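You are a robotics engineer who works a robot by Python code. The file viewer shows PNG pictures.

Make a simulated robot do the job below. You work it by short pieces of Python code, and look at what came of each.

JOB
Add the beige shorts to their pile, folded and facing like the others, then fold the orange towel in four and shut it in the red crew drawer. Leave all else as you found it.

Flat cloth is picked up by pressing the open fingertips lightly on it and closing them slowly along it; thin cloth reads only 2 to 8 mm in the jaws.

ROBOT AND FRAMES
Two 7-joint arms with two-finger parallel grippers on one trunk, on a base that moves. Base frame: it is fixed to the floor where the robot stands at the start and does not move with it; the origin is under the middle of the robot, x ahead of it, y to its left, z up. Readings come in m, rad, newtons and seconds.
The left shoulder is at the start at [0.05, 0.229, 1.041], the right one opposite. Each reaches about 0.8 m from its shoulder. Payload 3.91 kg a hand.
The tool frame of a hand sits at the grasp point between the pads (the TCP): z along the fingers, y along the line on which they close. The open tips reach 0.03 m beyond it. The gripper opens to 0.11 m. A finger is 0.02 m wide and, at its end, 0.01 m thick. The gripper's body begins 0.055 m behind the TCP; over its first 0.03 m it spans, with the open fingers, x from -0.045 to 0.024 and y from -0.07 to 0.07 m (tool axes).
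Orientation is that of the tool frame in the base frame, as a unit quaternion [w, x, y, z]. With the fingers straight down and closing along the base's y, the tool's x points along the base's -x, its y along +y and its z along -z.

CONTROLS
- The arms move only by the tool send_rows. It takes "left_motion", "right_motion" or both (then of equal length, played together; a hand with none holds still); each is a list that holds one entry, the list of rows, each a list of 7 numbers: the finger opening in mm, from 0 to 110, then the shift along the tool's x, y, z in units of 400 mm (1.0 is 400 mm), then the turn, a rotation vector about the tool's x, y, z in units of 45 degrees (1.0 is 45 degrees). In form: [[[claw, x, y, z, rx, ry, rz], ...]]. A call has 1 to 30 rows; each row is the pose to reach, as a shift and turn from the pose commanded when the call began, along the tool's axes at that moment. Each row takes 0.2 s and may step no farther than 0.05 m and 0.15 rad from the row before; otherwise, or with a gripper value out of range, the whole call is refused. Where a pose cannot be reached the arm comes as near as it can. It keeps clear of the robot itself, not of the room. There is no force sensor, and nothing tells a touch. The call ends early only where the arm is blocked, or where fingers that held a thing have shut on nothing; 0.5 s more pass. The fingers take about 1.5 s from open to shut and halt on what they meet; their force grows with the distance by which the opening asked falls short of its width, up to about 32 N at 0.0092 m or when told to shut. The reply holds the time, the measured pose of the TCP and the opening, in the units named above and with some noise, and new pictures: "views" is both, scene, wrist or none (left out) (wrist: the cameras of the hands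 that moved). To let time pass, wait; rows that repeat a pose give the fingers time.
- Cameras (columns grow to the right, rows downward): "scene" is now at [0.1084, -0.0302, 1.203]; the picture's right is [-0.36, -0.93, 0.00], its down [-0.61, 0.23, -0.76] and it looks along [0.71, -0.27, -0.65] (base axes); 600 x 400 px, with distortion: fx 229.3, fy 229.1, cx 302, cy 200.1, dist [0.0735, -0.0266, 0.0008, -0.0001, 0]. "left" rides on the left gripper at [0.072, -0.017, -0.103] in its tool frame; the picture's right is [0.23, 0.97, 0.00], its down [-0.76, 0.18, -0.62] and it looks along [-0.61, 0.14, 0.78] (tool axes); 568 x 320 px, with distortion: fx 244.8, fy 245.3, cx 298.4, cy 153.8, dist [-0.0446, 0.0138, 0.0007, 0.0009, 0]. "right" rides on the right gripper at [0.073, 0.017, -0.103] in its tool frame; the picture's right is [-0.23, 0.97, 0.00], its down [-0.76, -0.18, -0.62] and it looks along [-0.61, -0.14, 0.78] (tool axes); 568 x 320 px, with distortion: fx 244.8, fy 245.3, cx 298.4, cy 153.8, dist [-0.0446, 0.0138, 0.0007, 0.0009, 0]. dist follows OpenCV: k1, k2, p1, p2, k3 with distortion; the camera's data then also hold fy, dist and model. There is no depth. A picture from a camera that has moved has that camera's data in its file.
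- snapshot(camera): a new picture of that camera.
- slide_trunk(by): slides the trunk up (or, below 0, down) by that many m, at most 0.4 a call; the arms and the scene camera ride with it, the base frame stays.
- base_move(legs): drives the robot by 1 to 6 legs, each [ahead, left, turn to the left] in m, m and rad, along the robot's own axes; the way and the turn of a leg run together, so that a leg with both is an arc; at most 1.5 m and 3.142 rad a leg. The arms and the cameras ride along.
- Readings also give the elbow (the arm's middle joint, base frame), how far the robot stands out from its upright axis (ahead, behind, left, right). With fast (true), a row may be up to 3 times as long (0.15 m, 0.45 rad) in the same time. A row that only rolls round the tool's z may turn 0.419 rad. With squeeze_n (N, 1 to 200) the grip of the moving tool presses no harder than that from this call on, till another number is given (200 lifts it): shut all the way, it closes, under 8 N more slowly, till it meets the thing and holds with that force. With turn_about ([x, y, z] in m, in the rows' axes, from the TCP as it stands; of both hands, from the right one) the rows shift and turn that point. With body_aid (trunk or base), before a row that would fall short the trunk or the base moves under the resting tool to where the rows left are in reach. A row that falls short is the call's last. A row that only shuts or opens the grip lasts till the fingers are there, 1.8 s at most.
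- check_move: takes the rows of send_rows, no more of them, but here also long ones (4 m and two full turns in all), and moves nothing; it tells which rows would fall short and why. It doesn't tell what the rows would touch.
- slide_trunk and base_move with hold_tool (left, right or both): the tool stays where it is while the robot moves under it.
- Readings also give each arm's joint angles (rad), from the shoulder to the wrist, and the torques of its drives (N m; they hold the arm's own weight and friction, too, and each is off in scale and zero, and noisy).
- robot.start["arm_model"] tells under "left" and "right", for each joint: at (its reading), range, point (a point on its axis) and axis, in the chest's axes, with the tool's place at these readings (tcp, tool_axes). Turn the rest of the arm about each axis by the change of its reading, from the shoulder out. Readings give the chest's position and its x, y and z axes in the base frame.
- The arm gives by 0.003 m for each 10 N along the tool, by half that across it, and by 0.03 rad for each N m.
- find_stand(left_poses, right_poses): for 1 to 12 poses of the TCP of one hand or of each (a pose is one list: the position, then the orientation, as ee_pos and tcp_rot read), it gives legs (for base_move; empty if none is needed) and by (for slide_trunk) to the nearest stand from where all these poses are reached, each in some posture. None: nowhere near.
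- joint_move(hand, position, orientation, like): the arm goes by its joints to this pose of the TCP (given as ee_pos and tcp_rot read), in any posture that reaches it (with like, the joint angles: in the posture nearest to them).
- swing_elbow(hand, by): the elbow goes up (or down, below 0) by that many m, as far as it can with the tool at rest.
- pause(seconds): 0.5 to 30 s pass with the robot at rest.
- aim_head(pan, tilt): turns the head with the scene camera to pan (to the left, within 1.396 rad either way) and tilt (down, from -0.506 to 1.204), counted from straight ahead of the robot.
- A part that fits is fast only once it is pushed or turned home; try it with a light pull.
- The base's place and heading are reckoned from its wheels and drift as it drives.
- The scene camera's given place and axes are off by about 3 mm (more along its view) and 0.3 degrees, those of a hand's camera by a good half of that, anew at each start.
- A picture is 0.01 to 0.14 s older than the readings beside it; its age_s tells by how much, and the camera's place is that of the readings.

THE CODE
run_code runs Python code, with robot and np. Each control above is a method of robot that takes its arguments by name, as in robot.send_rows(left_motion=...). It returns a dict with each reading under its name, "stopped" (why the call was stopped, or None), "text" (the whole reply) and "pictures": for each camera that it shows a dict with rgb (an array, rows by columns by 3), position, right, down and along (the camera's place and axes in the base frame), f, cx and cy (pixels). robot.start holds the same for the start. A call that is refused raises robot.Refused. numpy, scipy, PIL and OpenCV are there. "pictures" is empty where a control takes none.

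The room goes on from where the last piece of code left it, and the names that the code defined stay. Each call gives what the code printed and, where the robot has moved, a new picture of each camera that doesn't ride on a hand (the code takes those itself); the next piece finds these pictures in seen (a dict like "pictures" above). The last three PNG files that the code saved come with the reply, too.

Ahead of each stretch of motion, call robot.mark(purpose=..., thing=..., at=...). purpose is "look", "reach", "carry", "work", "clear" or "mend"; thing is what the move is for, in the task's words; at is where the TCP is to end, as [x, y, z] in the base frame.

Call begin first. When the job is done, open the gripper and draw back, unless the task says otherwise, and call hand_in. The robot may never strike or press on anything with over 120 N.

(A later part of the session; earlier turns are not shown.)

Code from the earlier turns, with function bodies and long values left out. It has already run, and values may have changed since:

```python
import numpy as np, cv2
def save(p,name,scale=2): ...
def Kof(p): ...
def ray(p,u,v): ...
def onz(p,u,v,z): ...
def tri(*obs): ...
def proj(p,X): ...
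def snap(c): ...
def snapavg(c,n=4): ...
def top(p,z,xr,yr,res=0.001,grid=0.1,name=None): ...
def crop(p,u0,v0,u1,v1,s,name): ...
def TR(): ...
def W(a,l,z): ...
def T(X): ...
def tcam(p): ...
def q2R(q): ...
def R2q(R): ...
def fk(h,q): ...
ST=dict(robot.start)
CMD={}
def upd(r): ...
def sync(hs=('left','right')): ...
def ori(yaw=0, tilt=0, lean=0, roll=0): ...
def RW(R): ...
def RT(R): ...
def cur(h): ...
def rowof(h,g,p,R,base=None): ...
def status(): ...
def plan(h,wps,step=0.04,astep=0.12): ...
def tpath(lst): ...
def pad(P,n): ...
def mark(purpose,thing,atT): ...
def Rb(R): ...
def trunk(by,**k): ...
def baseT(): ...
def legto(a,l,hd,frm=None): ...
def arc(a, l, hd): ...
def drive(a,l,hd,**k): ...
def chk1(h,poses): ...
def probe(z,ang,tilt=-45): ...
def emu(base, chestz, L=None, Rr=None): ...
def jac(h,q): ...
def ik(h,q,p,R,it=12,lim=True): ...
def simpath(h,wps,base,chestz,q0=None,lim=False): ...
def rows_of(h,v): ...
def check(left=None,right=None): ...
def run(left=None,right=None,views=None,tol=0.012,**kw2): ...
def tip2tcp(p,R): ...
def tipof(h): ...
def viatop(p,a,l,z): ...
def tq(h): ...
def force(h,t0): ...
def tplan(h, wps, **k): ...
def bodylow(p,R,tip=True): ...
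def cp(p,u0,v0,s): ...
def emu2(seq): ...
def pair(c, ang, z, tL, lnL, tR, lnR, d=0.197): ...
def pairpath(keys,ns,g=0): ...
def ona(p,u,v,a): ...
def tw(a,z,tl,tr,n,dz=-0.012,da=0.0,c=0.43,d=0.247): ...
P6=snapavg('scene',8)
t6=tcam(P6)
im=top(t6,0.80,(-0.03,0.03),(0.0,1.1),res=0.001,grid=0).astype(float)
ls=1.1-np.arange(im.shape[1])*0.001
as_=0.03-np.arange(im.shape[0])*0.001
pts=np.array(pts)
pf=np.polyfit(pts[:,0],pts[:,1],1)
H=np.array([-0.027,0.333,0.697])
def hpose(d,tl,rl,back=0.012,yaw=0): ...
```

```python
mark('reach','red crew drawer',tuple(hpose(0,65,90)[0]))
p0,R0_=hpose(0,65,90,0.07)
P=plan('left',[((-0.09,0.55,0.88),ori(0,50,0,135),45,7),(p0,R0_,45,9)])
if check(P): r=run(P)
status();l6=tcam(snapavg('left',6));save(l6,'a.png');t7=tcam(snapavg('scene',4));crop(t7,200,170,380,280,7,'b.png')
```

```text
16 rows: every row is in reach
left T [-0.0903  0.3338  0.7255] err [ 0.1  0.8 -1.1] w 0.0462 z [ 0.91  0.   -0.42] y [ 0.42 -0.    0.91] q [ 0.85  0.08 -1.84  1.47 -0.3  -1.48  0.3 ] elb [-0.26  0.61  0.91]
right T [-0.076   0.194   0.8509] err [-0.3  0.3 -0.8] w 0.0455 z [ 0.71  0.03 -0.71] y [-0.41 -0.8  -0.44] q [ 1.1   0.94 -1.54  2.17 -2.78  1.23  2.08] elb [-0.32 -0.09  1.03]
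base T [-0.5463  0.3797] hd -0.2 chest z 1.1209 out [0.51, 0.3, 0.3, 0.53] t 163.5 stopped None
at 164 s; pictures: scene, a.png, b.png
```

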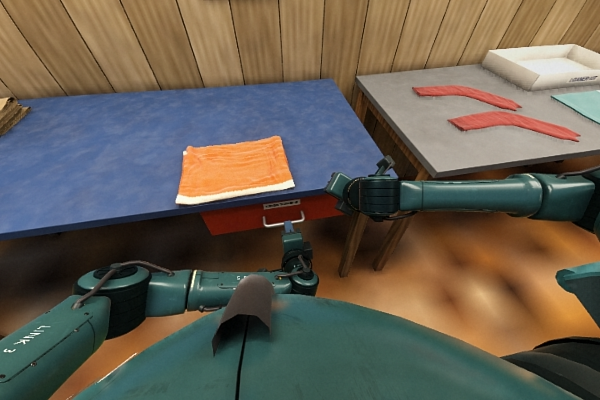

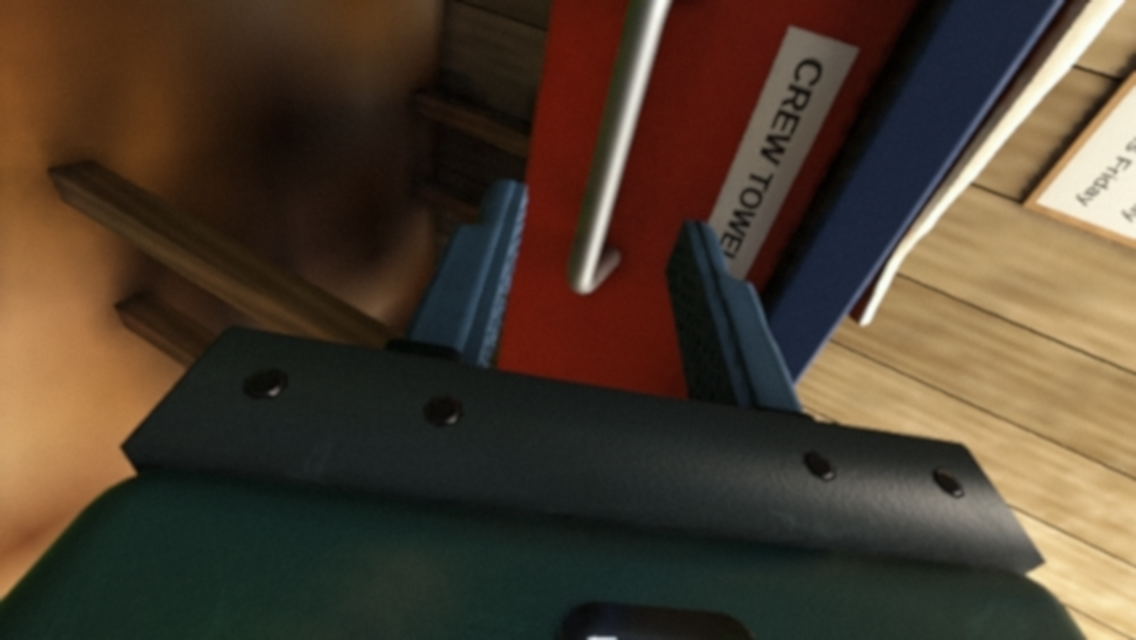

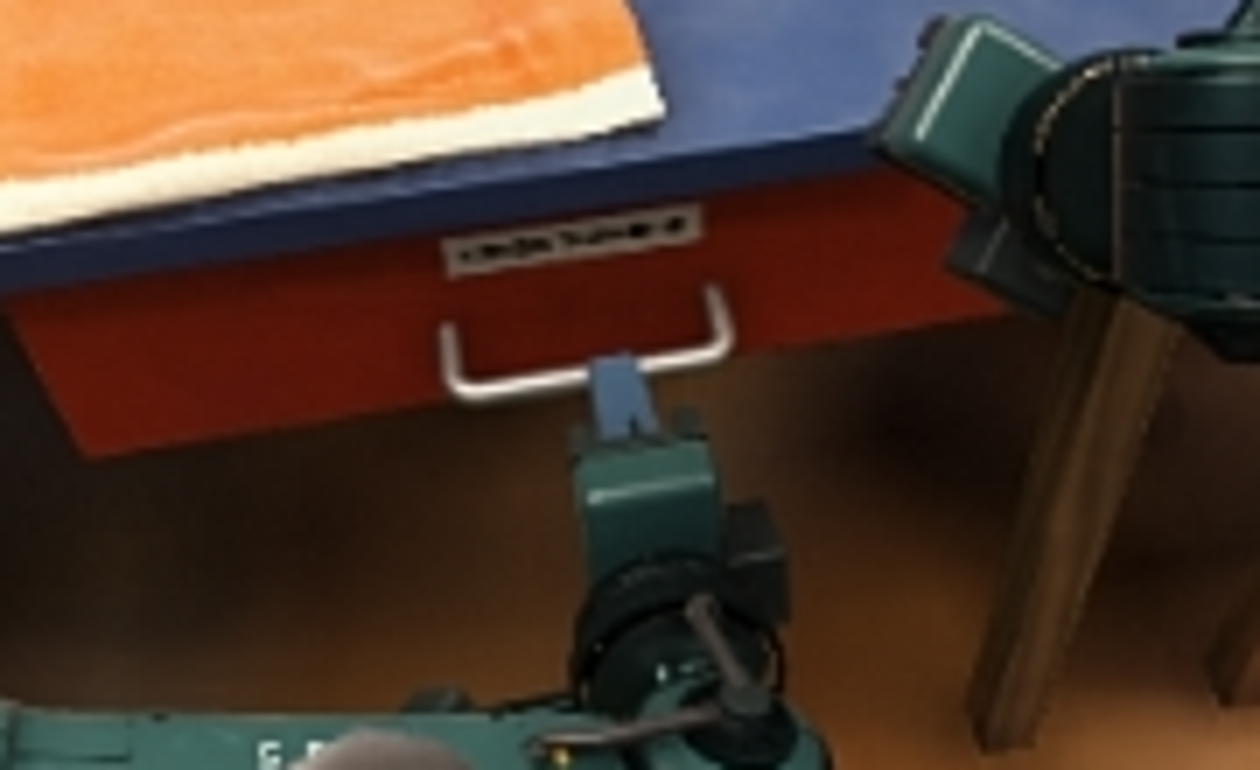

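```python
E=cp(t7,200,170,7)
pb,_=tri((l6,292,139),E(722,345));pfoot,_2=tri((l6,306,128),E(713,290));print(pb,_,pfoot,_2)
def onl(p,u,v,l):
    o,d=ray(p,u,v);return o+d*(l-o[1])/d[1]
# bar = intersection of the two viewing planes
o1,d1=ray(l6,325,0);_,d1b=ray(l6,295,120);n1=np.cross(d1,d1b)
o2,d2=ray(*E(490,390));_,d2b=ray(*E(690,357));n2=np.cross(d2,d2b)
Hb=np.linalg.solve(np.array([n1,n2,[0,1,0]]),[n1@o1,n2@o2,0.333]);print(Hb)
```

```text
[-0.0194  0.278   0.6967] [0.0042, 0.0042] [0.0102 0.2762 0.6987] [0.0043, 0.0043]
[-0.0288  0.333   0.7003]
at 164 s; pictures: none, as the robot has not moved
```

```python
H=np.array([-0.027,0.333,0.699])
mark('reach','red crew drawer',tuple(hpose(0,65,90,0.008)[0]))
r=run(plan('left',[(*hpose(0,65,90,0.03),36,2),(*hpose(0,65,90,0.008),30,2),(None,None,0,1)]));status()
if not r['bad'] and ST['left_width']>0.004:
    mark('work','red crew drawer',tuple(hpose(0.16,45,90,0.008)[0]))
    r=run(plan('left',[(*hpose(0.012,64,90,0.008),0,2),(*hpose(0.15,47,90,0.008),0,9),(*hpose(0.16,45,90,0.008),0,1)]));status()
l6=tcam(snapavg('left',4));save(l6,'a.png');t7=tcam(snapavg('scene',4));crop(t7,160,150,420,320,5,'b.png');save(snapavg('right'),'c.png')
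```

```text
left T [-0.0337  0.3337  0.7016] err [ 0.5  0.7 -0.8] w 0.0119 z [ 0.91  0.   -0.42] y [ 0.42 -0.    0.91] q [ 0.87  0.02 -1.82  1.21 -0.28 -1.28  0.34] elb [-0.26  0.6   0.92]
right T [-0.0759  0.194   0.851 ] err [-0.2  0.3 -0.7] w 0.0455 z [ 0.71  0.03 -0.71] y [-0.41 -0.8  -0.44] q [ 1.1   0.94 -1.54  2.17 -2.78  1.23  2.08] elb [-0.32 -0.09  1.03]
base T [-0.5463  0.3797] hd -0.2 chest z 1.1212 out [0.54, 0.3, 0.3, 0.53] t 165.6 stopped None
left T [-0.1829  0.3348  0.7049] err [ 9.8 -0.5  0.2] w 0.0119 z [ 0.72  0.   -0.69] y [0.69 0.   0.72] q [ 0.77  0.12 -1.79  1.7  -0.06 -1.6   0.23] elb [-0.28  0.63  0.9 ]
right T [-0.0758  0.1938  0.8507] err [-0.2  0.2 -1. ] w 0.0455 z [ 0.71  0.03 -0.71] y [-0.41 -0.79 -0.45] q [ 1.1   0.94 -1.54  2.17 -2.78  1.23  2.08] elb [-0.32 -0.09  1.03]
base T [-0.5463  0.3797] hd -0.2 chest z 1.1214 out [0.51, 0.3, 0.3, 0.53] t 168.4 stopped None
at 168 s; pictures: scene, a.png, b.png, c.png
```

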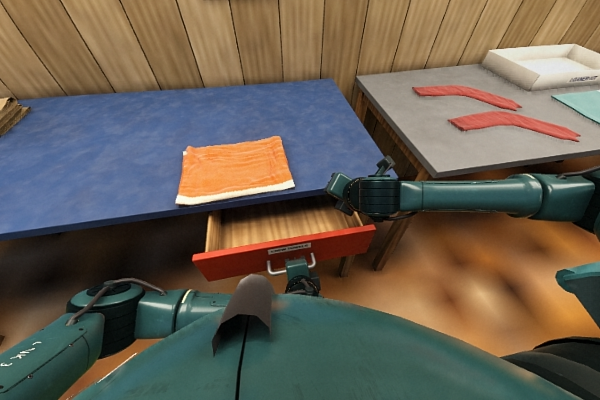

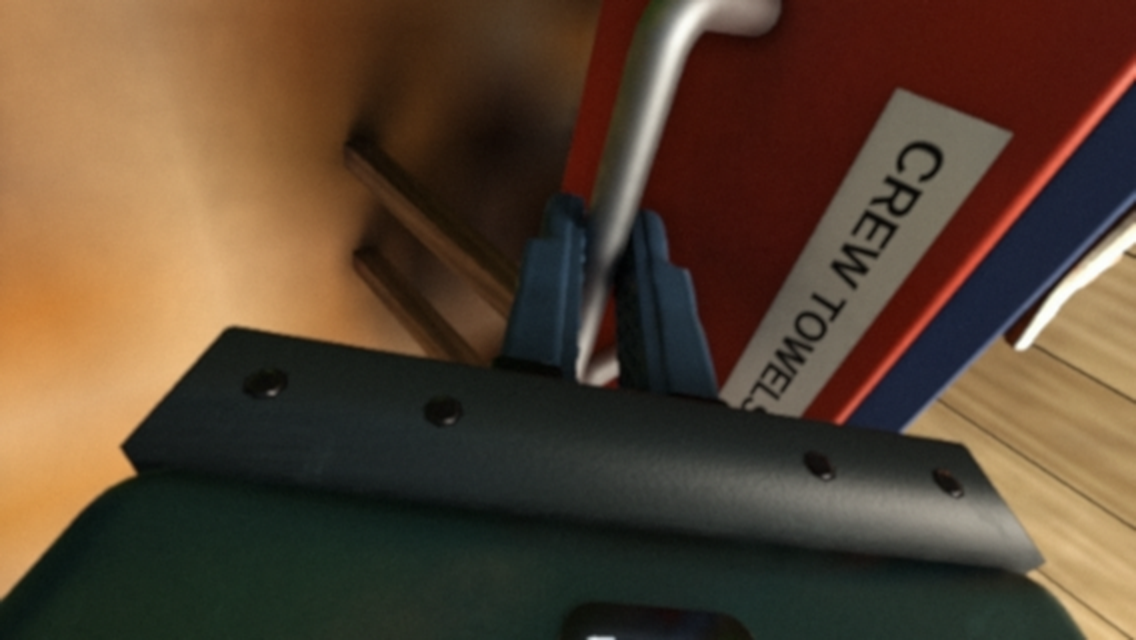

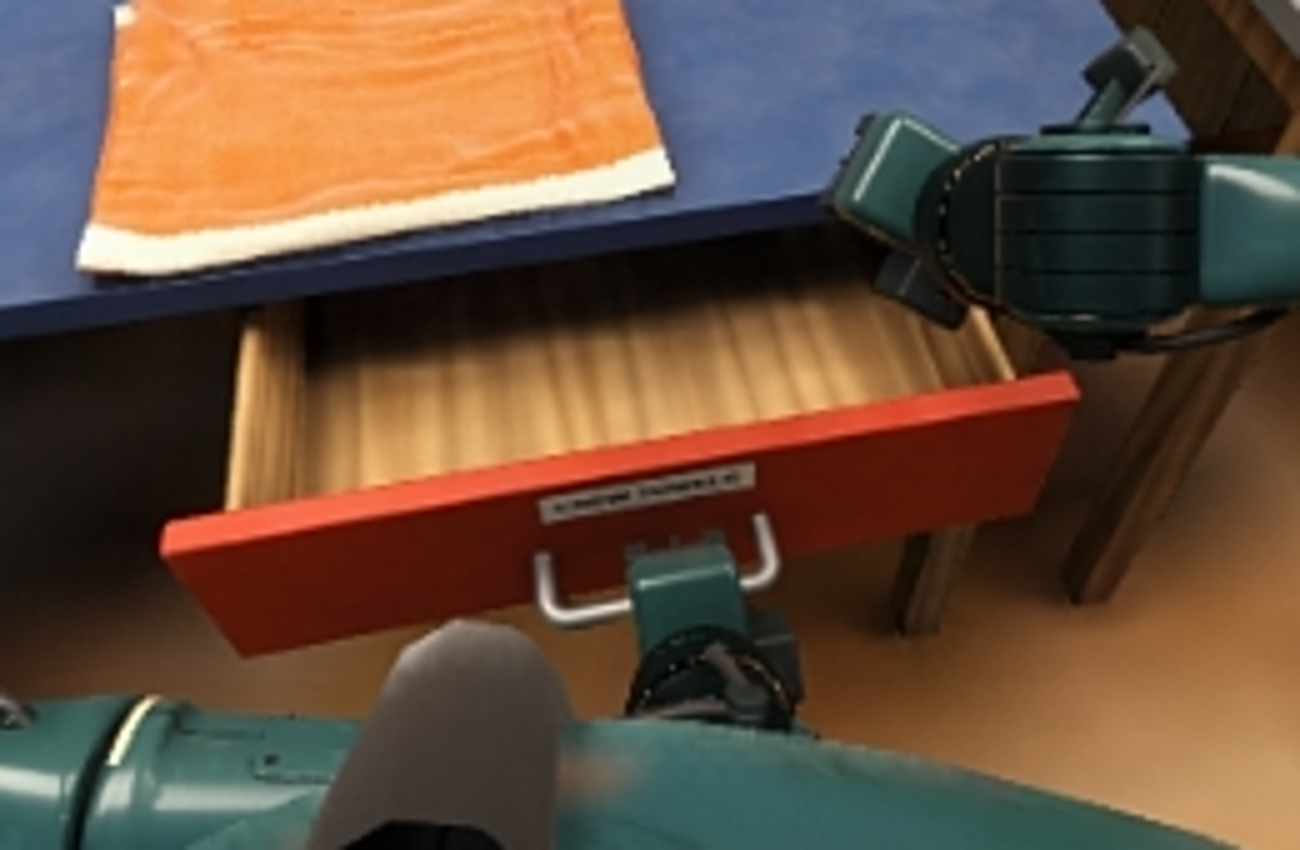

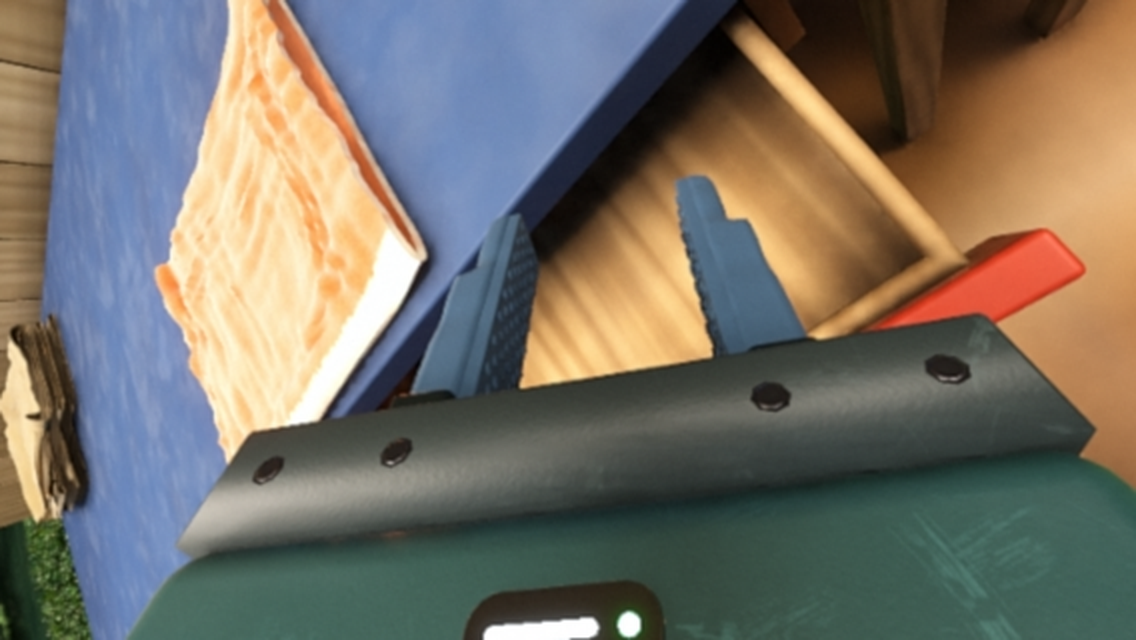

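```python
print(r['text'][:200],tq('left'))
a0=T(ST['left_ee_pos'])[0];tqa=tq('left')
r=run(plan('left',[(*hpose(0.166,44,90,0.008),0,2)]),tol=0.02);status()
print('moved',T(ST['left_ee_pos'])[0]-a0,tq('left'),force('left',tqa))
```

```text
time_s: 168.4
left_ee_pos: [0.4983, -0.0643, 0.7049]
left_tcp_rot: [0.319, 0.75, 0.533, 0.226]
left_width: 0.0119
left_joint angles: [0.768, 0.124, -1.794, 1.703, -0.063, -1.595, 0.229]
left_joint tor [ 0.2  -4.73  0.03  7.82  2.17 -0.62 -0.02]
left T [-0.1892  0.3347  0.7051] err [ 9.4 -0.6  0.3] w 0.0115 z [ 0.71 -0.   -0.71] y [0.71 0.   0.71] q [ 0.76  0.13 -1.79  1.72 -0.05 -1.61  0.22] elb [-0.28  0.63  0.89]
right T [-0.0758  0.1938  0.8508] err [-0.2  0.2 -0.9] w 0.0455 z [ 0.71  0.03 -0.71] y [-0.41 -0.79 -0.45] q [ 1.1   0.94 -1.54  2.17 -2.78  1.23  2.08] elb [-0.32 -0.09  1.03]
base T [-0.5463  0.3796] hd -0.2 chest z 1.1214 out [0.51, 0.3, 0.3, 0.53] t 169.2 stopped None
moved -0.006323851063789132 [ 0.01 -4.35 -0.26  7.64  2.33 -0.61 -0.15] [ 0.0596 -0.4182  0.7681]
at 169 s; pictures: scene
```

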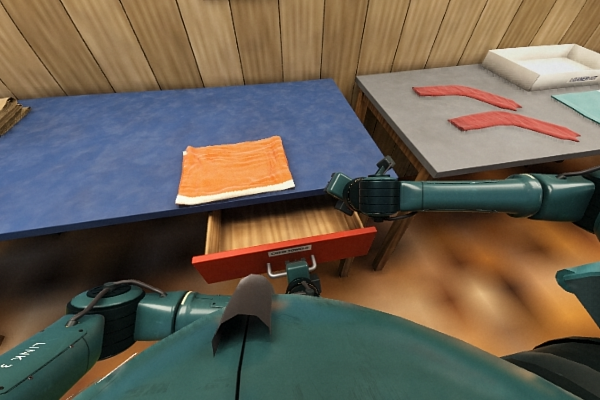

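```python
mark('work','red crew drawer',tuple(hpose(0.275,22,90,0.008)[0]))
P1=plan('left',[(*hpose(0.225,32,90,0.008),0,5)])
ok=check(plan('left',[(*hpose(0.225,32,90,0.008),0,5),(*hpose(0.28,21,90,0.008),0,5)]))
if ok:
    r=run(P1,tol=0.014);e=(T(ST['left_ee_pos'])-cur('left')[0])[0];print(e,tq('left'))
    if not r['bad']:
        r=run(plan('left',[(*hpose(0.28,21,90,0.008),0,7)]),tol=0.014);print(tq('left'))
status()
t7=tcam(snapavg('scene',4));crop(t7,140,150,440,340,4,'b.png');r7=tcam(snapavg('right'));save(r7,'c.png');save(snapavg('left'),'a.png')
```

```text
10 rows: every row is in reach
0.009392348462775174 [-1.48 -4.03 -0.61  6.88  3.22 -0.29 -0.04]
[-2.96 -3.99 -2.08  5.91  3.78 -0.4   0.  ]
left T [-0.3009  0.3357  0.7093] err [ 9.  -1.2  2.8] w 0.0119 z [ 0.38 -0.   -0.92] y [0.92 0.   0.38] q [ 0.64  0.13 -1.71  1.93  0.23 -1.76  0.19] elb [-0.31  0.63  0.87]
right T [-0.0759  0.1939  0.8509] err [-0.3  0.2 -0.8] w 0.0455 z [ 0.71  0.03 -0.71] y [-0.41 -0.79 -0.45] q [ 1.1   0.94 -1.54  2.18 -2.78  1.23  2.08] elb [-0.32 -0.09  1.03]
base T [-0.5463  0.3796] hd -0.2 chest z 1.1211 out [0.51, 0.3, 0.31, 0.53] t 172.2 stopped None
at 172 s; pictures: scene, b.png, c.png, a.png
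```

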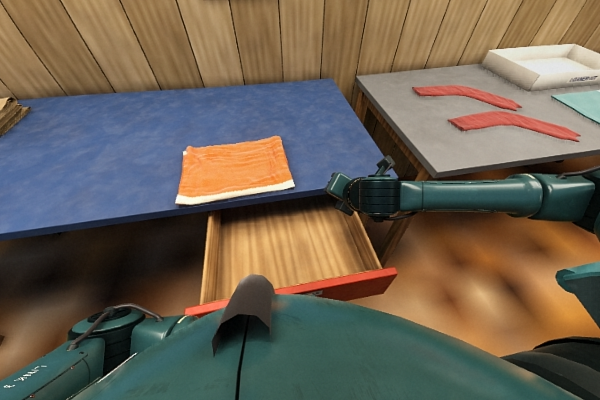

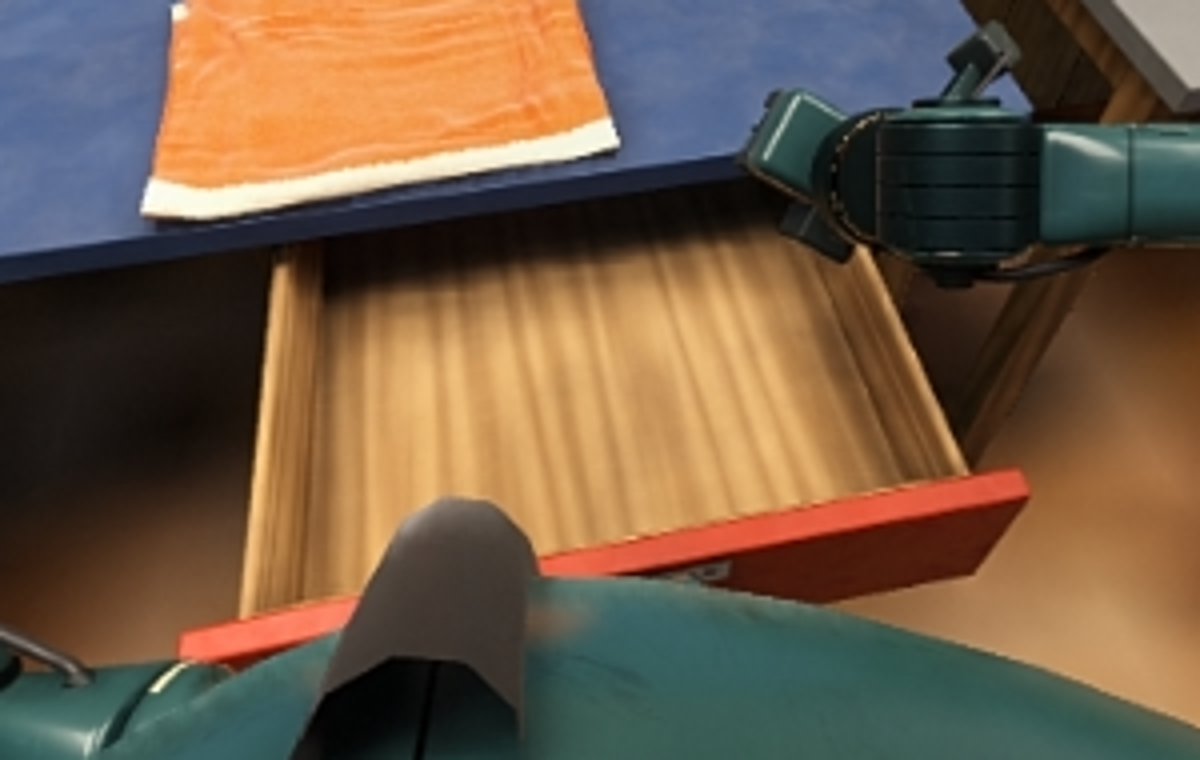

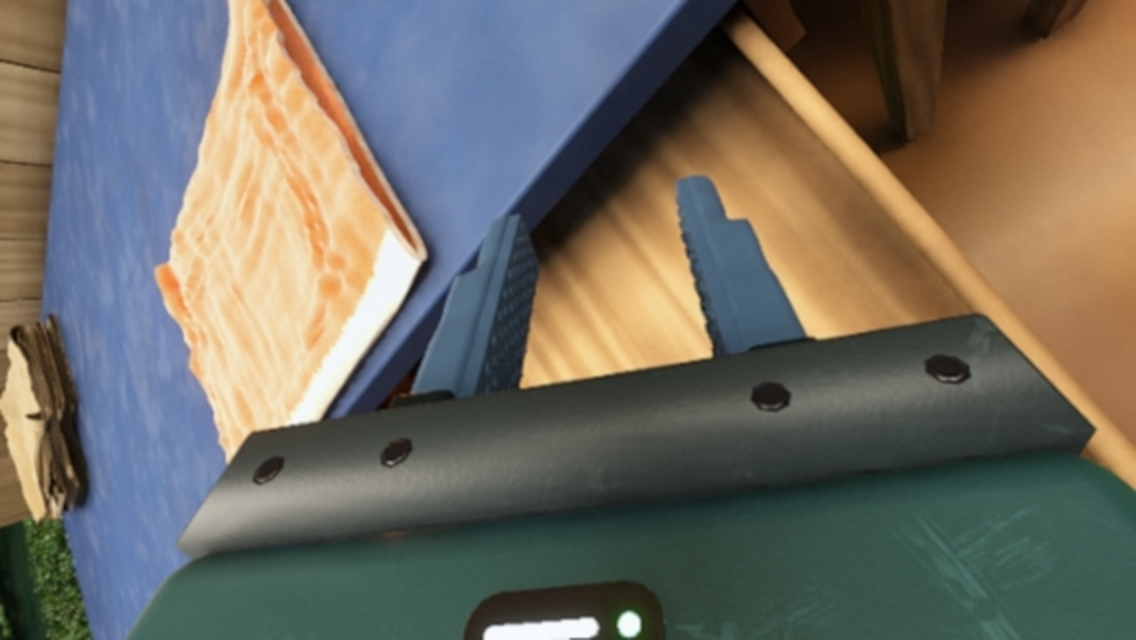

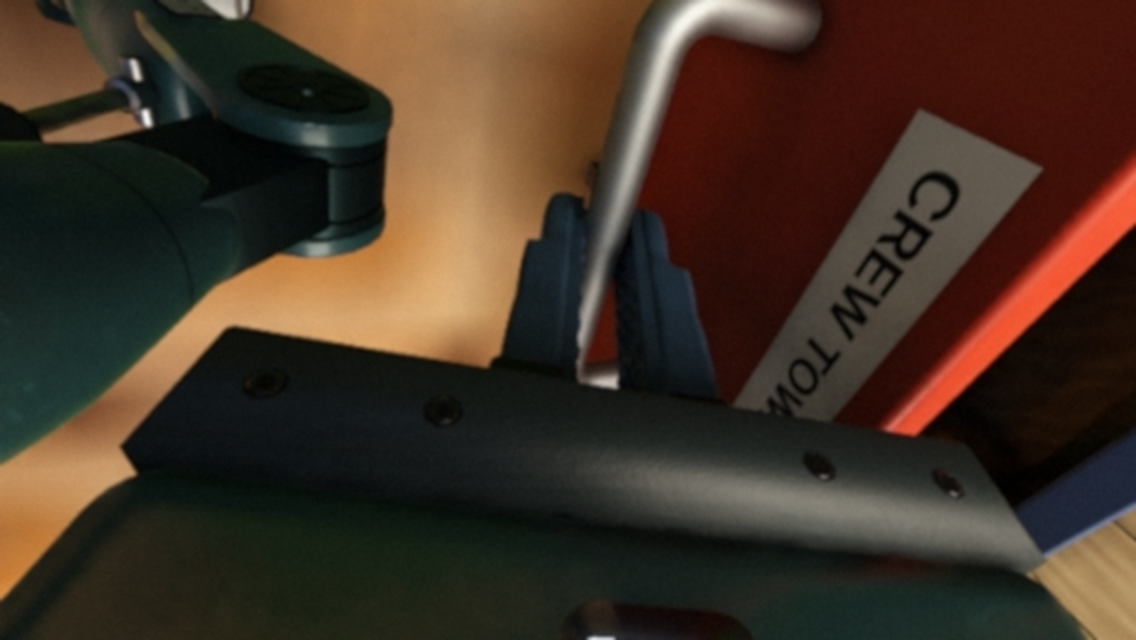

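```python
F=cp(t7,140,150,4);G=cp(r7,0,0,2)
def line2(p1a,p1b,p2a,p2b,a):
    o1,d1=ray(*p1a);_,e1=ray(*p1b);n1=np.cross(d1,e1);o2,d2=ray(*p2a);_,e2=ray(*p2b);n2=np.cross(d2,e2)
    return np.linalg.solve(np.array([n1,n2,[1,0,0]]),[n1@o1,n2@o2,a])
wt=line2(F(858,252),F(950,475),G(725,32),G(1000,338),-0.1);print('right wall top inner',wt)
print('floor',onl(*F(830,285),wt[1]),onl(*F(900,470),wt[1]))
print('left wall top inner',onz(*F(288,262),wt[2]),onz(*F(255,605),wt[2]))
lw=onz(*F(270,440),wt[2])[1];print('floor left',onl(*F(322,300),lw),onl(*F(303,595),lw))
print('front top',[onz(*F(u,v),0.765) for u,v in [(1020,470),(1029,492),(180,634),(700,528)]])
t8=tcam(snapavg('scene',8));top(t8,0.807,(-0.06,0.36),(0.2,0.7),res=0.0005,name='a.png',grid=0.05)
sync(['left'])
pL,RL0=cur('left')
pre=[(pL,RL0,26,1),(pL-RL0.apply([0,0,0.04])+[0.004,0,0],RL0,26,1),((pL[0],0.40,0.86),ori(0,25,0,110),40,1),((-0.1,0.55,0.92),ori(0,40,0,160),50,1)]
for yl,tl,yr,tr in [(0,50,0,40),(-12,50,12,40),(-15,45,15,30),(-18,48,18,45),(-20,45,20,25)]:
    RL=ori(yl,tl,0,180);RR=ori(yr,tr,0,180)
    Lw=plan('left',pre+[(tip2tcp((0.212,0.445,0.86),RL),RL,50,2),(tip2tcp((0.212,0.445,0.81),RL),RL,50,1)])
    Rw=plan('right',[((-0.05,0.22,0.88),ori(5,35,0,195),50,4),(tip2tcp((0.045,0.445,0.86),RR),RR,50,2),(tip2tcp((0.045,0.445,0.81),RR),RR,50,1)])
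    print(yl,tl,yr,tr);check(Lw,Rw)
```

```text
right wall top inner [-0.1     0.1341  0.7468]
floor [-0.043   0.1341  0.6737] [-0.1943  0.1341  0.6583]
left wall top inner [0.0082 0.5337 0.7468] [-0.2284  0.5382  0.7468]
floor left [0.0473 0.5372 0.6466] [-0.1953  0.5372  0.663 ]
front top [array([-0.2501,  0.107 ,  0.765 ]), array([-0.2632,  0.1083,  0.765 ]), array([-0.2417,  0.5677,  0.765 ]), array([-0.2465,  0.2958,  0.765 ])]
0 50 0 40
7 rows: left hand would fall short: row 3, 7 (row 3: the arm would meet the robot's body; short by 0.111 m and 0.314 rad; another posture of the arm reaches the last pose; with body_aid the robot looks for a place from which the rows are in reach)
right hand would fall short: row 6, 7 (row 6: the arm would meet the other arm; short by 0.061 m and 0.07 rad; another posture of the arm reaches the last pose; with body_aid the robot looks for a place from which the rows are in reach)
-12 50 12 40
7 rows: left hand would fall short: row 3 (row 3: the arm would meet the robot's body; short by 0.111 m and 0.314 rad; another posture of the arm reaches the last pose; with body_aid the robot looks for a place from which the rows are in reach)
-15 45 15 30
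7 rows: left hand would fall short: row 3 (row 3: the arm would meet the robot's body; short by 0.111 m and 0.314 rad; another posture of the arm reaches the last pose; with body_aid the robot looks for a place from which the rows are in reach)
-18 48 18 45
7 rows: left hand would fall short: row 3 (row 3: the arm would meet the robot's body; short by 0.111 m and 0.314 rad; another posture of the arm reaches the last pose; with body_aid the robot looks for a place from which the rows are in reach)
-20 45 20 25
7 rows: left hand would fall short: row 3 (row 3: the arm would meet the robot's body; short by 0.111 m and 0.314 rad; another posture of the arm reaches the last pose; with body_aid the robot looks for a place from which the rows are in reach)
at 172 s; pictures: scene, a.png
```

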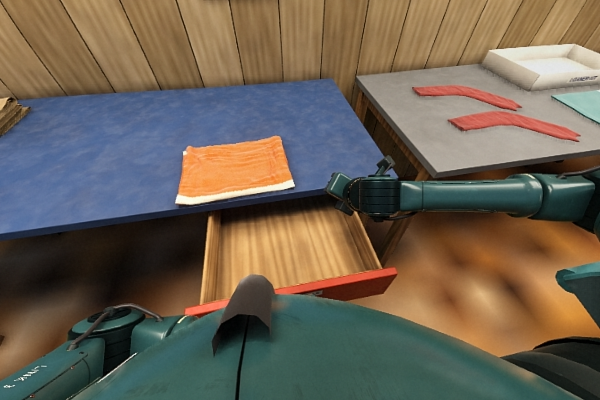

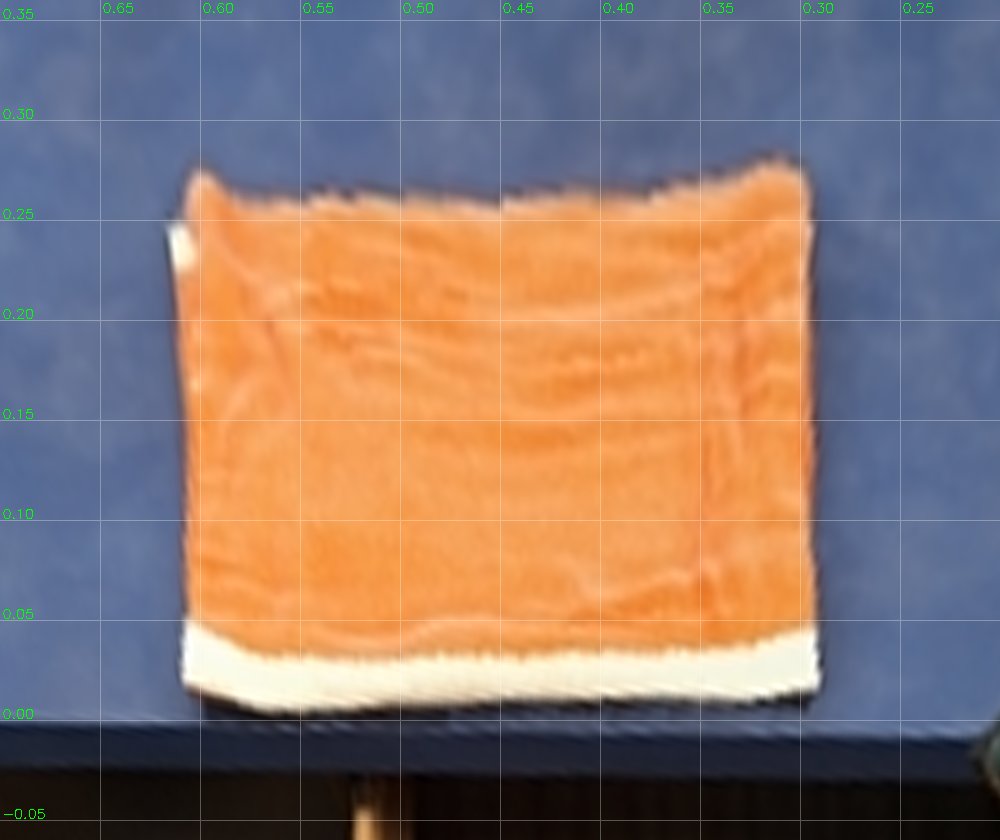

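```python
RL=ori(-12,50,0,180);RR=ori(12,38,0,180)
pF=np.array([0.217,0.452,0]);pN=np.array([0.047,0.449,0])
pre=[(pL+[0.002,0,-0.001],RL0,26,2),(pL-RL0.apply([0,0,0.035])+[0.005,0,0],ori(0,17,0,90),26,2),((-0.297,0.34,0.81),ori(0,6,0,90),30,3),((-0.22,0.40,0.87),ori(0,8,0,105),40,4),((-0.02,0.50,0.90),ori(-6,32,0,150),50,8),(tip2tcp(pF+[-0.01,0.005,0.85],RL),RL,50,7),(tip2tcp(pF+[0,0,0.825],RL),RL,50,2)]
Lw=plan('left',pre)
Rw=plan('right',[(None,None,None,11),((-0.05,0.22,0.885),ori(5,38,0,197),50,6),(tip2tcp(pN+[0,-0.03,0.86],RR),RR,50,8),(tip2tcp(pN+[0,0,0.825],RR),RR,50,3)])
ok=check(Lw,Rw)
if ok:
    mark('reach','orange towel',tuple(tip2tcp(pF+[0,0,0.825],RL)))
    r=run(Lw,Rw)
status();l8=tcam(snapavg('left'));r8=tcam(snapavg('right'));save(l8,'a.png');save(r8,'b.png')
```

```text
28 rows: every row is in reach
left T [0.1901 0.4562 0.8377] err [-4.5 -0.6 -6.6] w 0.0504 z [ 0.74 -0.16 -0.65] y [-0.21 -0.98  0.  ] q [ 1.35  0.16 -1.74  0.77  0.94 -0.55 -2.31] elb [-0.19  0.64  1.05]
right T [0.0294 0.4454 0.8486] err [ 0.5  0.3 -0. ] w 0.0486 z [ 0.6   0.13 -0.79] y [ 0.21 -0.98  0.  ] q [ 1.34  0.08 -1.66  1.31 -2.4   1.13  1.24] elb [-0.19  0.15  1.05]
base T [-0.5463  0.3797] hd -0.2 chest z 1.1206 out [0.77, 0.3, 0.33, 0.3] t 179.2 stopped None
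at 179 s; pictures: scene, a.png, b.png
```

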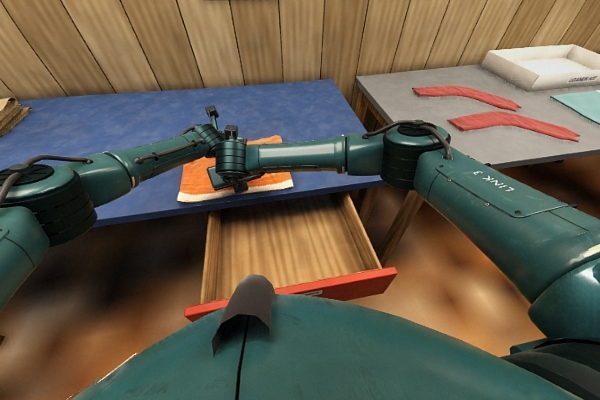

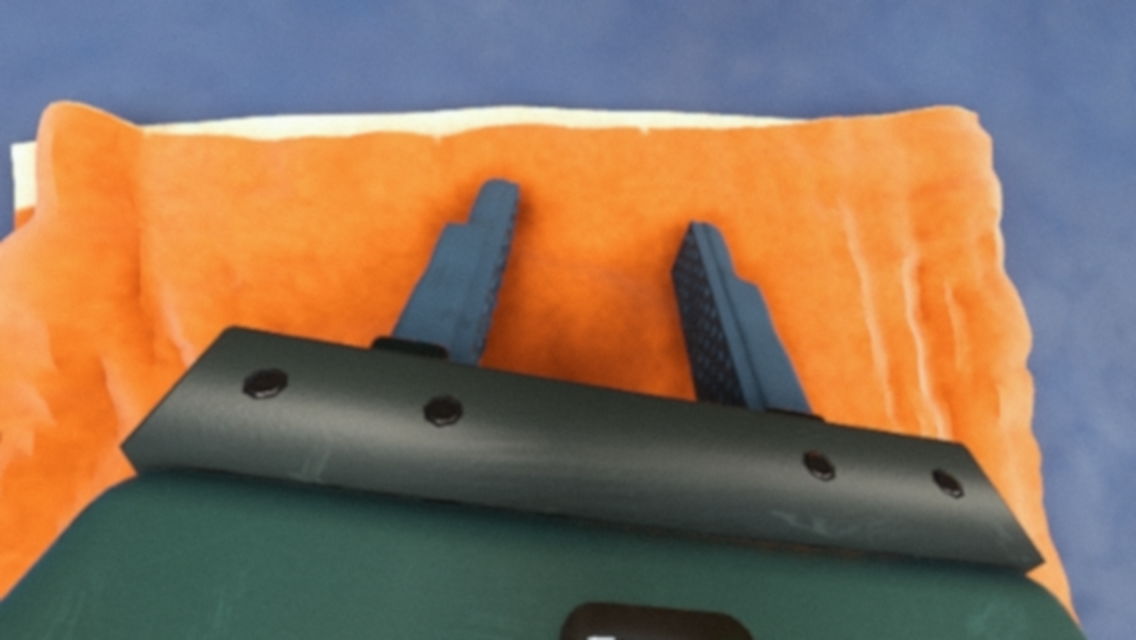

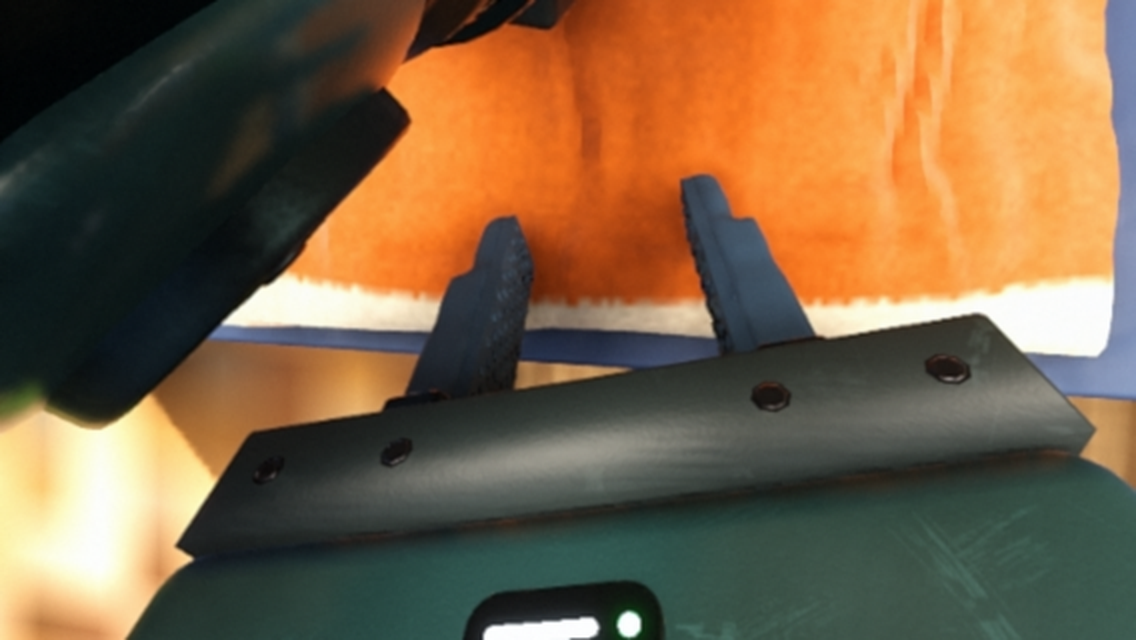

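```python
sync(['left'])
eL_=onz(l8,7,85,0.805),onz(l8,499,90,0.807);print('far edges',eL_,'mid',(eL_[0][1]+eL_[1][1])/2,' top/lower end',onz(l8,290,63,0.81),onz(l8,290,54,0.804))
print('near right edge',onz(r8,556,150,0.808),'near fold',onz(r8,290,165,0.808))
lc=(eL_[0][1]+eL_[1][1])/2
pF=np.array([0.217,np.clip(lc,0.447,0.458),0])
mark('work','orange towel',tuple(tip2tcp(pF+[0,0,0.813],RL)))
r=run(tplan('left',[(pF+[0,0,0.8115],RL,50,3)]),tplan('right',[(pN+[0,0,0.8075],RR,50,3)]))
eL=ST['left_ee_pos'][2]-CMD['left'][0][2];eR=ST['right_ee_pos'][2]-CMD['right'][0][2];print(eL,eR)
if eL>0.001 and eR>0.001:
    zL=0.8115+eL-0.0038;zR=0.8075+eR-0.0038
    r=run(tplan('left',[(pF+[0,0,zL],RL,46,1),(pF+[0,0,zL],RL,14,8),(None,None,0,1)]),tplan('right',[(pN+[0,0,zR],RR,46,1),(pN+[0,0,zR],RR,14,8),(None,None,0,1)]))
status();save(snapavg('left'),'a.png');save(snapavg('right'),'b.png')
```

```text
far edges (array([0.2355, 0.6203, 0.805 ]), array([0.2368, 0.2804, 0.807 ])) mid 0.45033710684299133  top/lower end [0.2508 0.4537 0.81  ] [0.2613 0.4523 0.804 ]
near right edge [0.0309 0.2915 0.808 ] near fold [0.0152 0.4567 0.808 ]
0.006216371709403812 0.004359677391798322
left T [0.1944 0.4532 0.8371] err [-0.1 -2.   3.9] w 0.0088 z [ 0.76 -0.16 -0.63] y [-0.21 -0.98  0.  ] q [ 1.34  0.14 -1.73  0.72  0.92 -0.52 -2.3 ] elb [-0.19  0.63  1.04]
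right T [0.0308 0.4445 0.837 ] err [ 1.8 -0.6  5.3] w 0.0073 z [ 0.62  0.12 -0.78] y [ 0.2  -0.98  0.01] q [ 1.32  0.07 -1.67  1.29 -2.44  1.11  1.25] elb [-0.2   0.15  1.04]
base T [-0.5463  0.3797] hd -0.2 chest z 1.1206 out [0.77, 0.3, 0.32, 0.3] t 184.3 stopped None
at 189 s; pictures: scene, a.png, b.png
```

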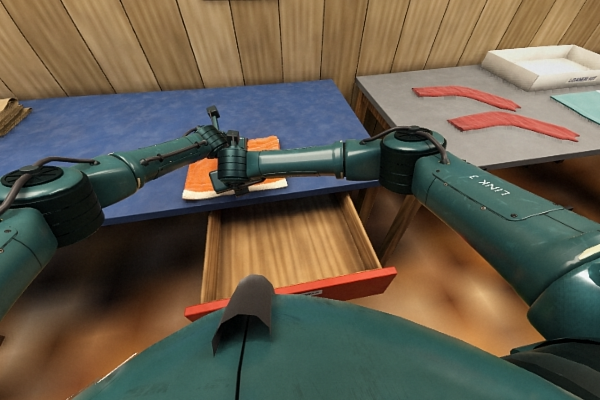

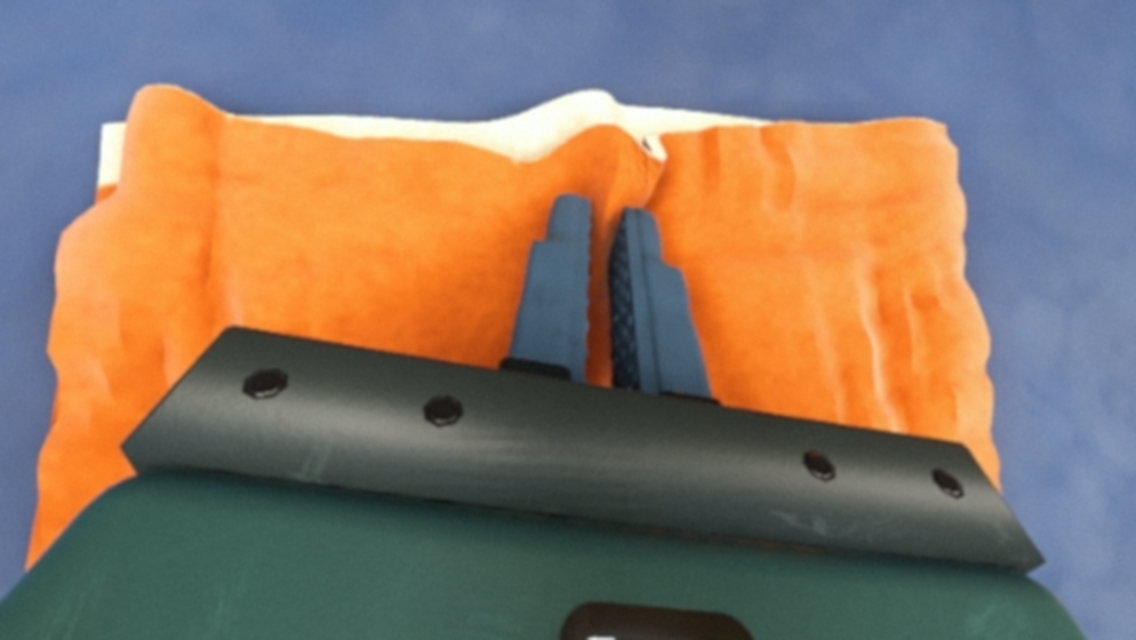

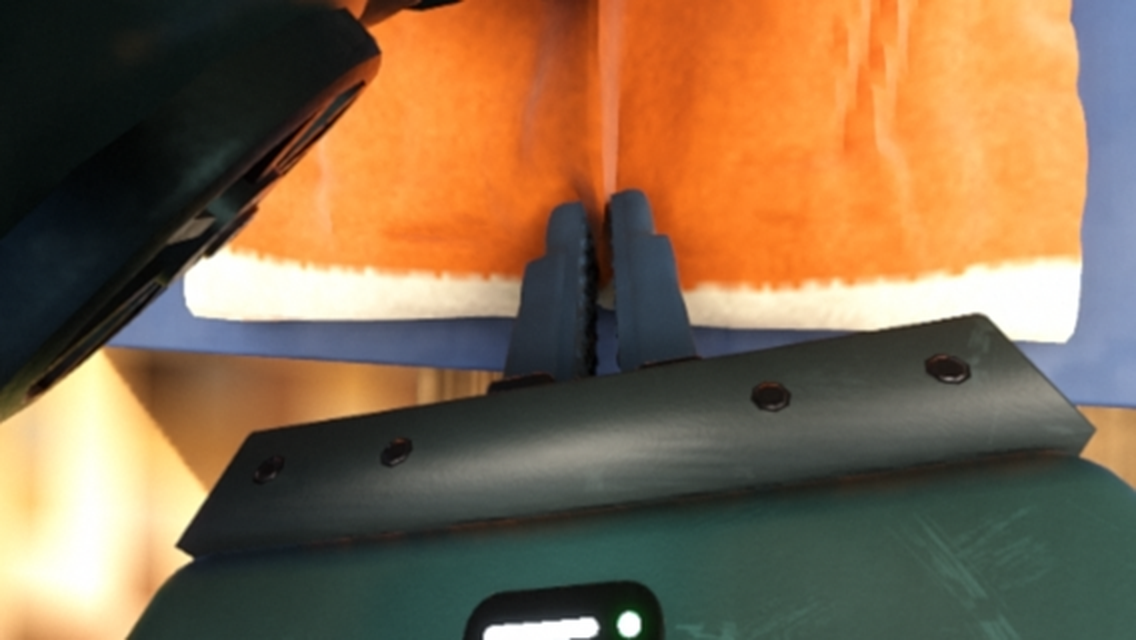

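```python
def boxpts(x,y,z,n=6):
    return np.array(np.meshgrid(np.linspace(*x,n),np.linspace(*y,n),np.linspace(*z,n))).reshape(3,-1).T
th=np.linspace(0,2*np.pi,16)
HP={'body':np.vstack([boxpts((-0.045,0.024),(-0.07,0.07),(-0.055,-0.125),8),[[0.05*np.cos(t),0.05*np.sin(t),z] for t in th for z in np.linspace(-0.125,-0.24,6)]]),
    'cam':boxpts((0.05,0.097),(-0.04,0.04),(-0.085,-0.135),4)}
OBS={'table':((-0.004,0.7),(-0.02,1.75),(0.768,0.802)),'front':((-0.265,-0.244),(0.10,0.57),(0.64,0.767)),'fwall':((-0.245,-0.23),(0.12,0.55),(0.65,0.749)),
     'rwall':((-0.24,0.2),(0.12,0.135),(0.65,0.749)),'lwall':((-0.24,0.2),(0.536,0.55),(0.65,0.749)),'floor':((-0.24,0.2),(0.12,0.55),(0.645,0.662))}
def clear(P,obs=None):
    out={}
    for i,(p,R,g) in enumerate(P):
        pt=T(p);Rt=RT(R);w=max(g,8)/2000
        parts=dict(HP,fing=np.vstack([boxpts((-0.01,0.01),(-w-0.01,w+0.01),(0.03,0.0),3),boxpts((-0.01,0.01),(-w-0.022,w+0.022),(0.0,-0.055),4)]))
        for pn,pts in parts.items():
            X=pt+Rt.apply(pts)
            for on,bx in (obs or OBS).items():
                lo=np.array([b[0] for b in bx]);hi=np.array([b[1] for b in bx])
                d=np.linalg.norm(np.maximum(0,np.maximum(lo-X,X-hi)),axis=1).min()
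                if d<0.025 and d<out.get((pn,on),(9,))[0]: out[(pn,on)]=(round(float(d),4),i)
    return out
def pair2path(keys,ns,d=0.171):
    Lw=[];Rw=[]
    for k0,k1,n in zip(keys[:-1],keys[1:],ns):
        for i in range(1,n+1):
            a,l,ang,z,yl,tl,ll,yr,tr,lr,g=np.array(k0,float)+(np.array(k1,float)-np.array(k0,float))*i/n
            u=np.array([np.cos(np.radians(ang)),np.sin(np.radians(ang)),0])*d/2
            Rl=ori(ang+yl,tl,ll,180);Rr=ori(ang+yr,tr,lr,180);c=np.array([a,l,z])
            Lw.append((W(*tip2tcp(c+u,Rl)),RW(Rl),g));Rw.append((W(*tip2tcp(c-u-[0,0,0.003],Rr)),RW(Rr),g))
    return Lw,Rw
K1=[(0.132,0.4497,0.5,0.814,-12,50,0,12,38,0,0),(0.132,0.4497,0.5,0.85,-12,50,-1,12,38,1,0),(0.125,0.4497,2,0.965,-10,45,-6,10,36,6,0),
    (0.03,0.42,45,0.98,-5,32,-10,5,32,0,0),(-0.065,0.375,90,0.96,0,18,-14,0,28,-12,0)]
K2=[K1[-1],(-0.06,0.375,90,0.90,0,18,-14,0,28,-14,0),(-0.032,0.375,90,0.805,0,18,-15,0,28,-15,0),(-0.10,0.375,90,0.735,0,18,-8,0,28,-8,0),(-0.165,0.375,90,0.684,0,18,12,0,28,12,0)]
L1,R1=pair2path(K1,[2,5,8,8]);L2,R2=pair2path(K2,[3,4,5,6])
check(L1+L2,R1+R2)
print(clear(L1[2:]+L2));print(clear(R1[2:]+R2))
```

```text
41 rows: every row is in reach
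{('fing', 'table'): (0.0142, 27), ('body', 'front'): (0.0244, 38), ('body', 'fwall'): (0.0183, 38), ('fing', 'floor'): (0.0161, 38)}
{('fing', 'table'): (0.0133, 27), ('body', 'table'): (0.0238, 31), ('body', 'fwall'): (0.0077, 38), ('fing', 'floor'): (0.0115, 38), ('body', 'front'): (0.0217, 38)}
at 192 s; pictures: scene
```

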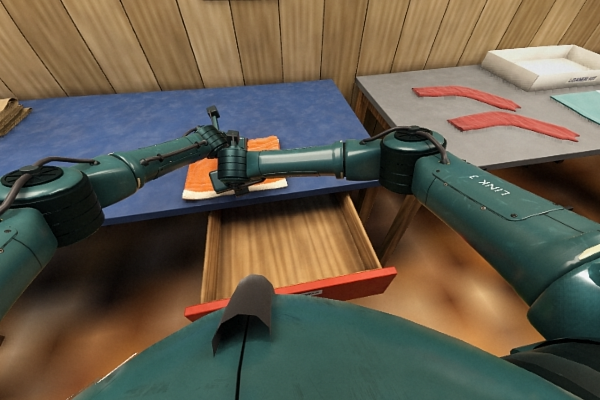

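```python
mark('carry','orange towel',(-0.07,0.45,0.99))
r=run(L1,R1)
status();t9=tcam(snap('scene'));crop(t9,150,100,420,320,5,'c.png');l9=tcam(snap('left'));r9=tcam(snap('right'));save(l9,'a.png');save(r9,'b.png')
```

```text
left T [-0.0706  0.4494  0.9821] err [ 1.3 -1.8 -5.6] w 0.0077 z [ 0.22  0.32 -0.92] y [0.97 0.   0.23] q [ 1.76  0.29 -1.69  1.66  1.46 -1.76 -0.19] elb [-0.2   0.68  1.18]
right T [-0.0701  0.276   0.9824] err [ 0.4  0.6 -0.5] w 0.0049 z [ 0.18  0.47 -0.86] y [ 0.98 -0.    0.21] q [ 1.45  0.81 -1.34  1.87 -1.52  1.21 -0.58] elb [-0.27 -0.06  1.1 ]
base T [-0.5463  0.3797] hd -0.2 chest z 1.121 out [0.52, 0.3, 0.35, 0.5] t 198.0 stopped None
at 200 s; pictures: scene, c.png, a.png, b.png
```

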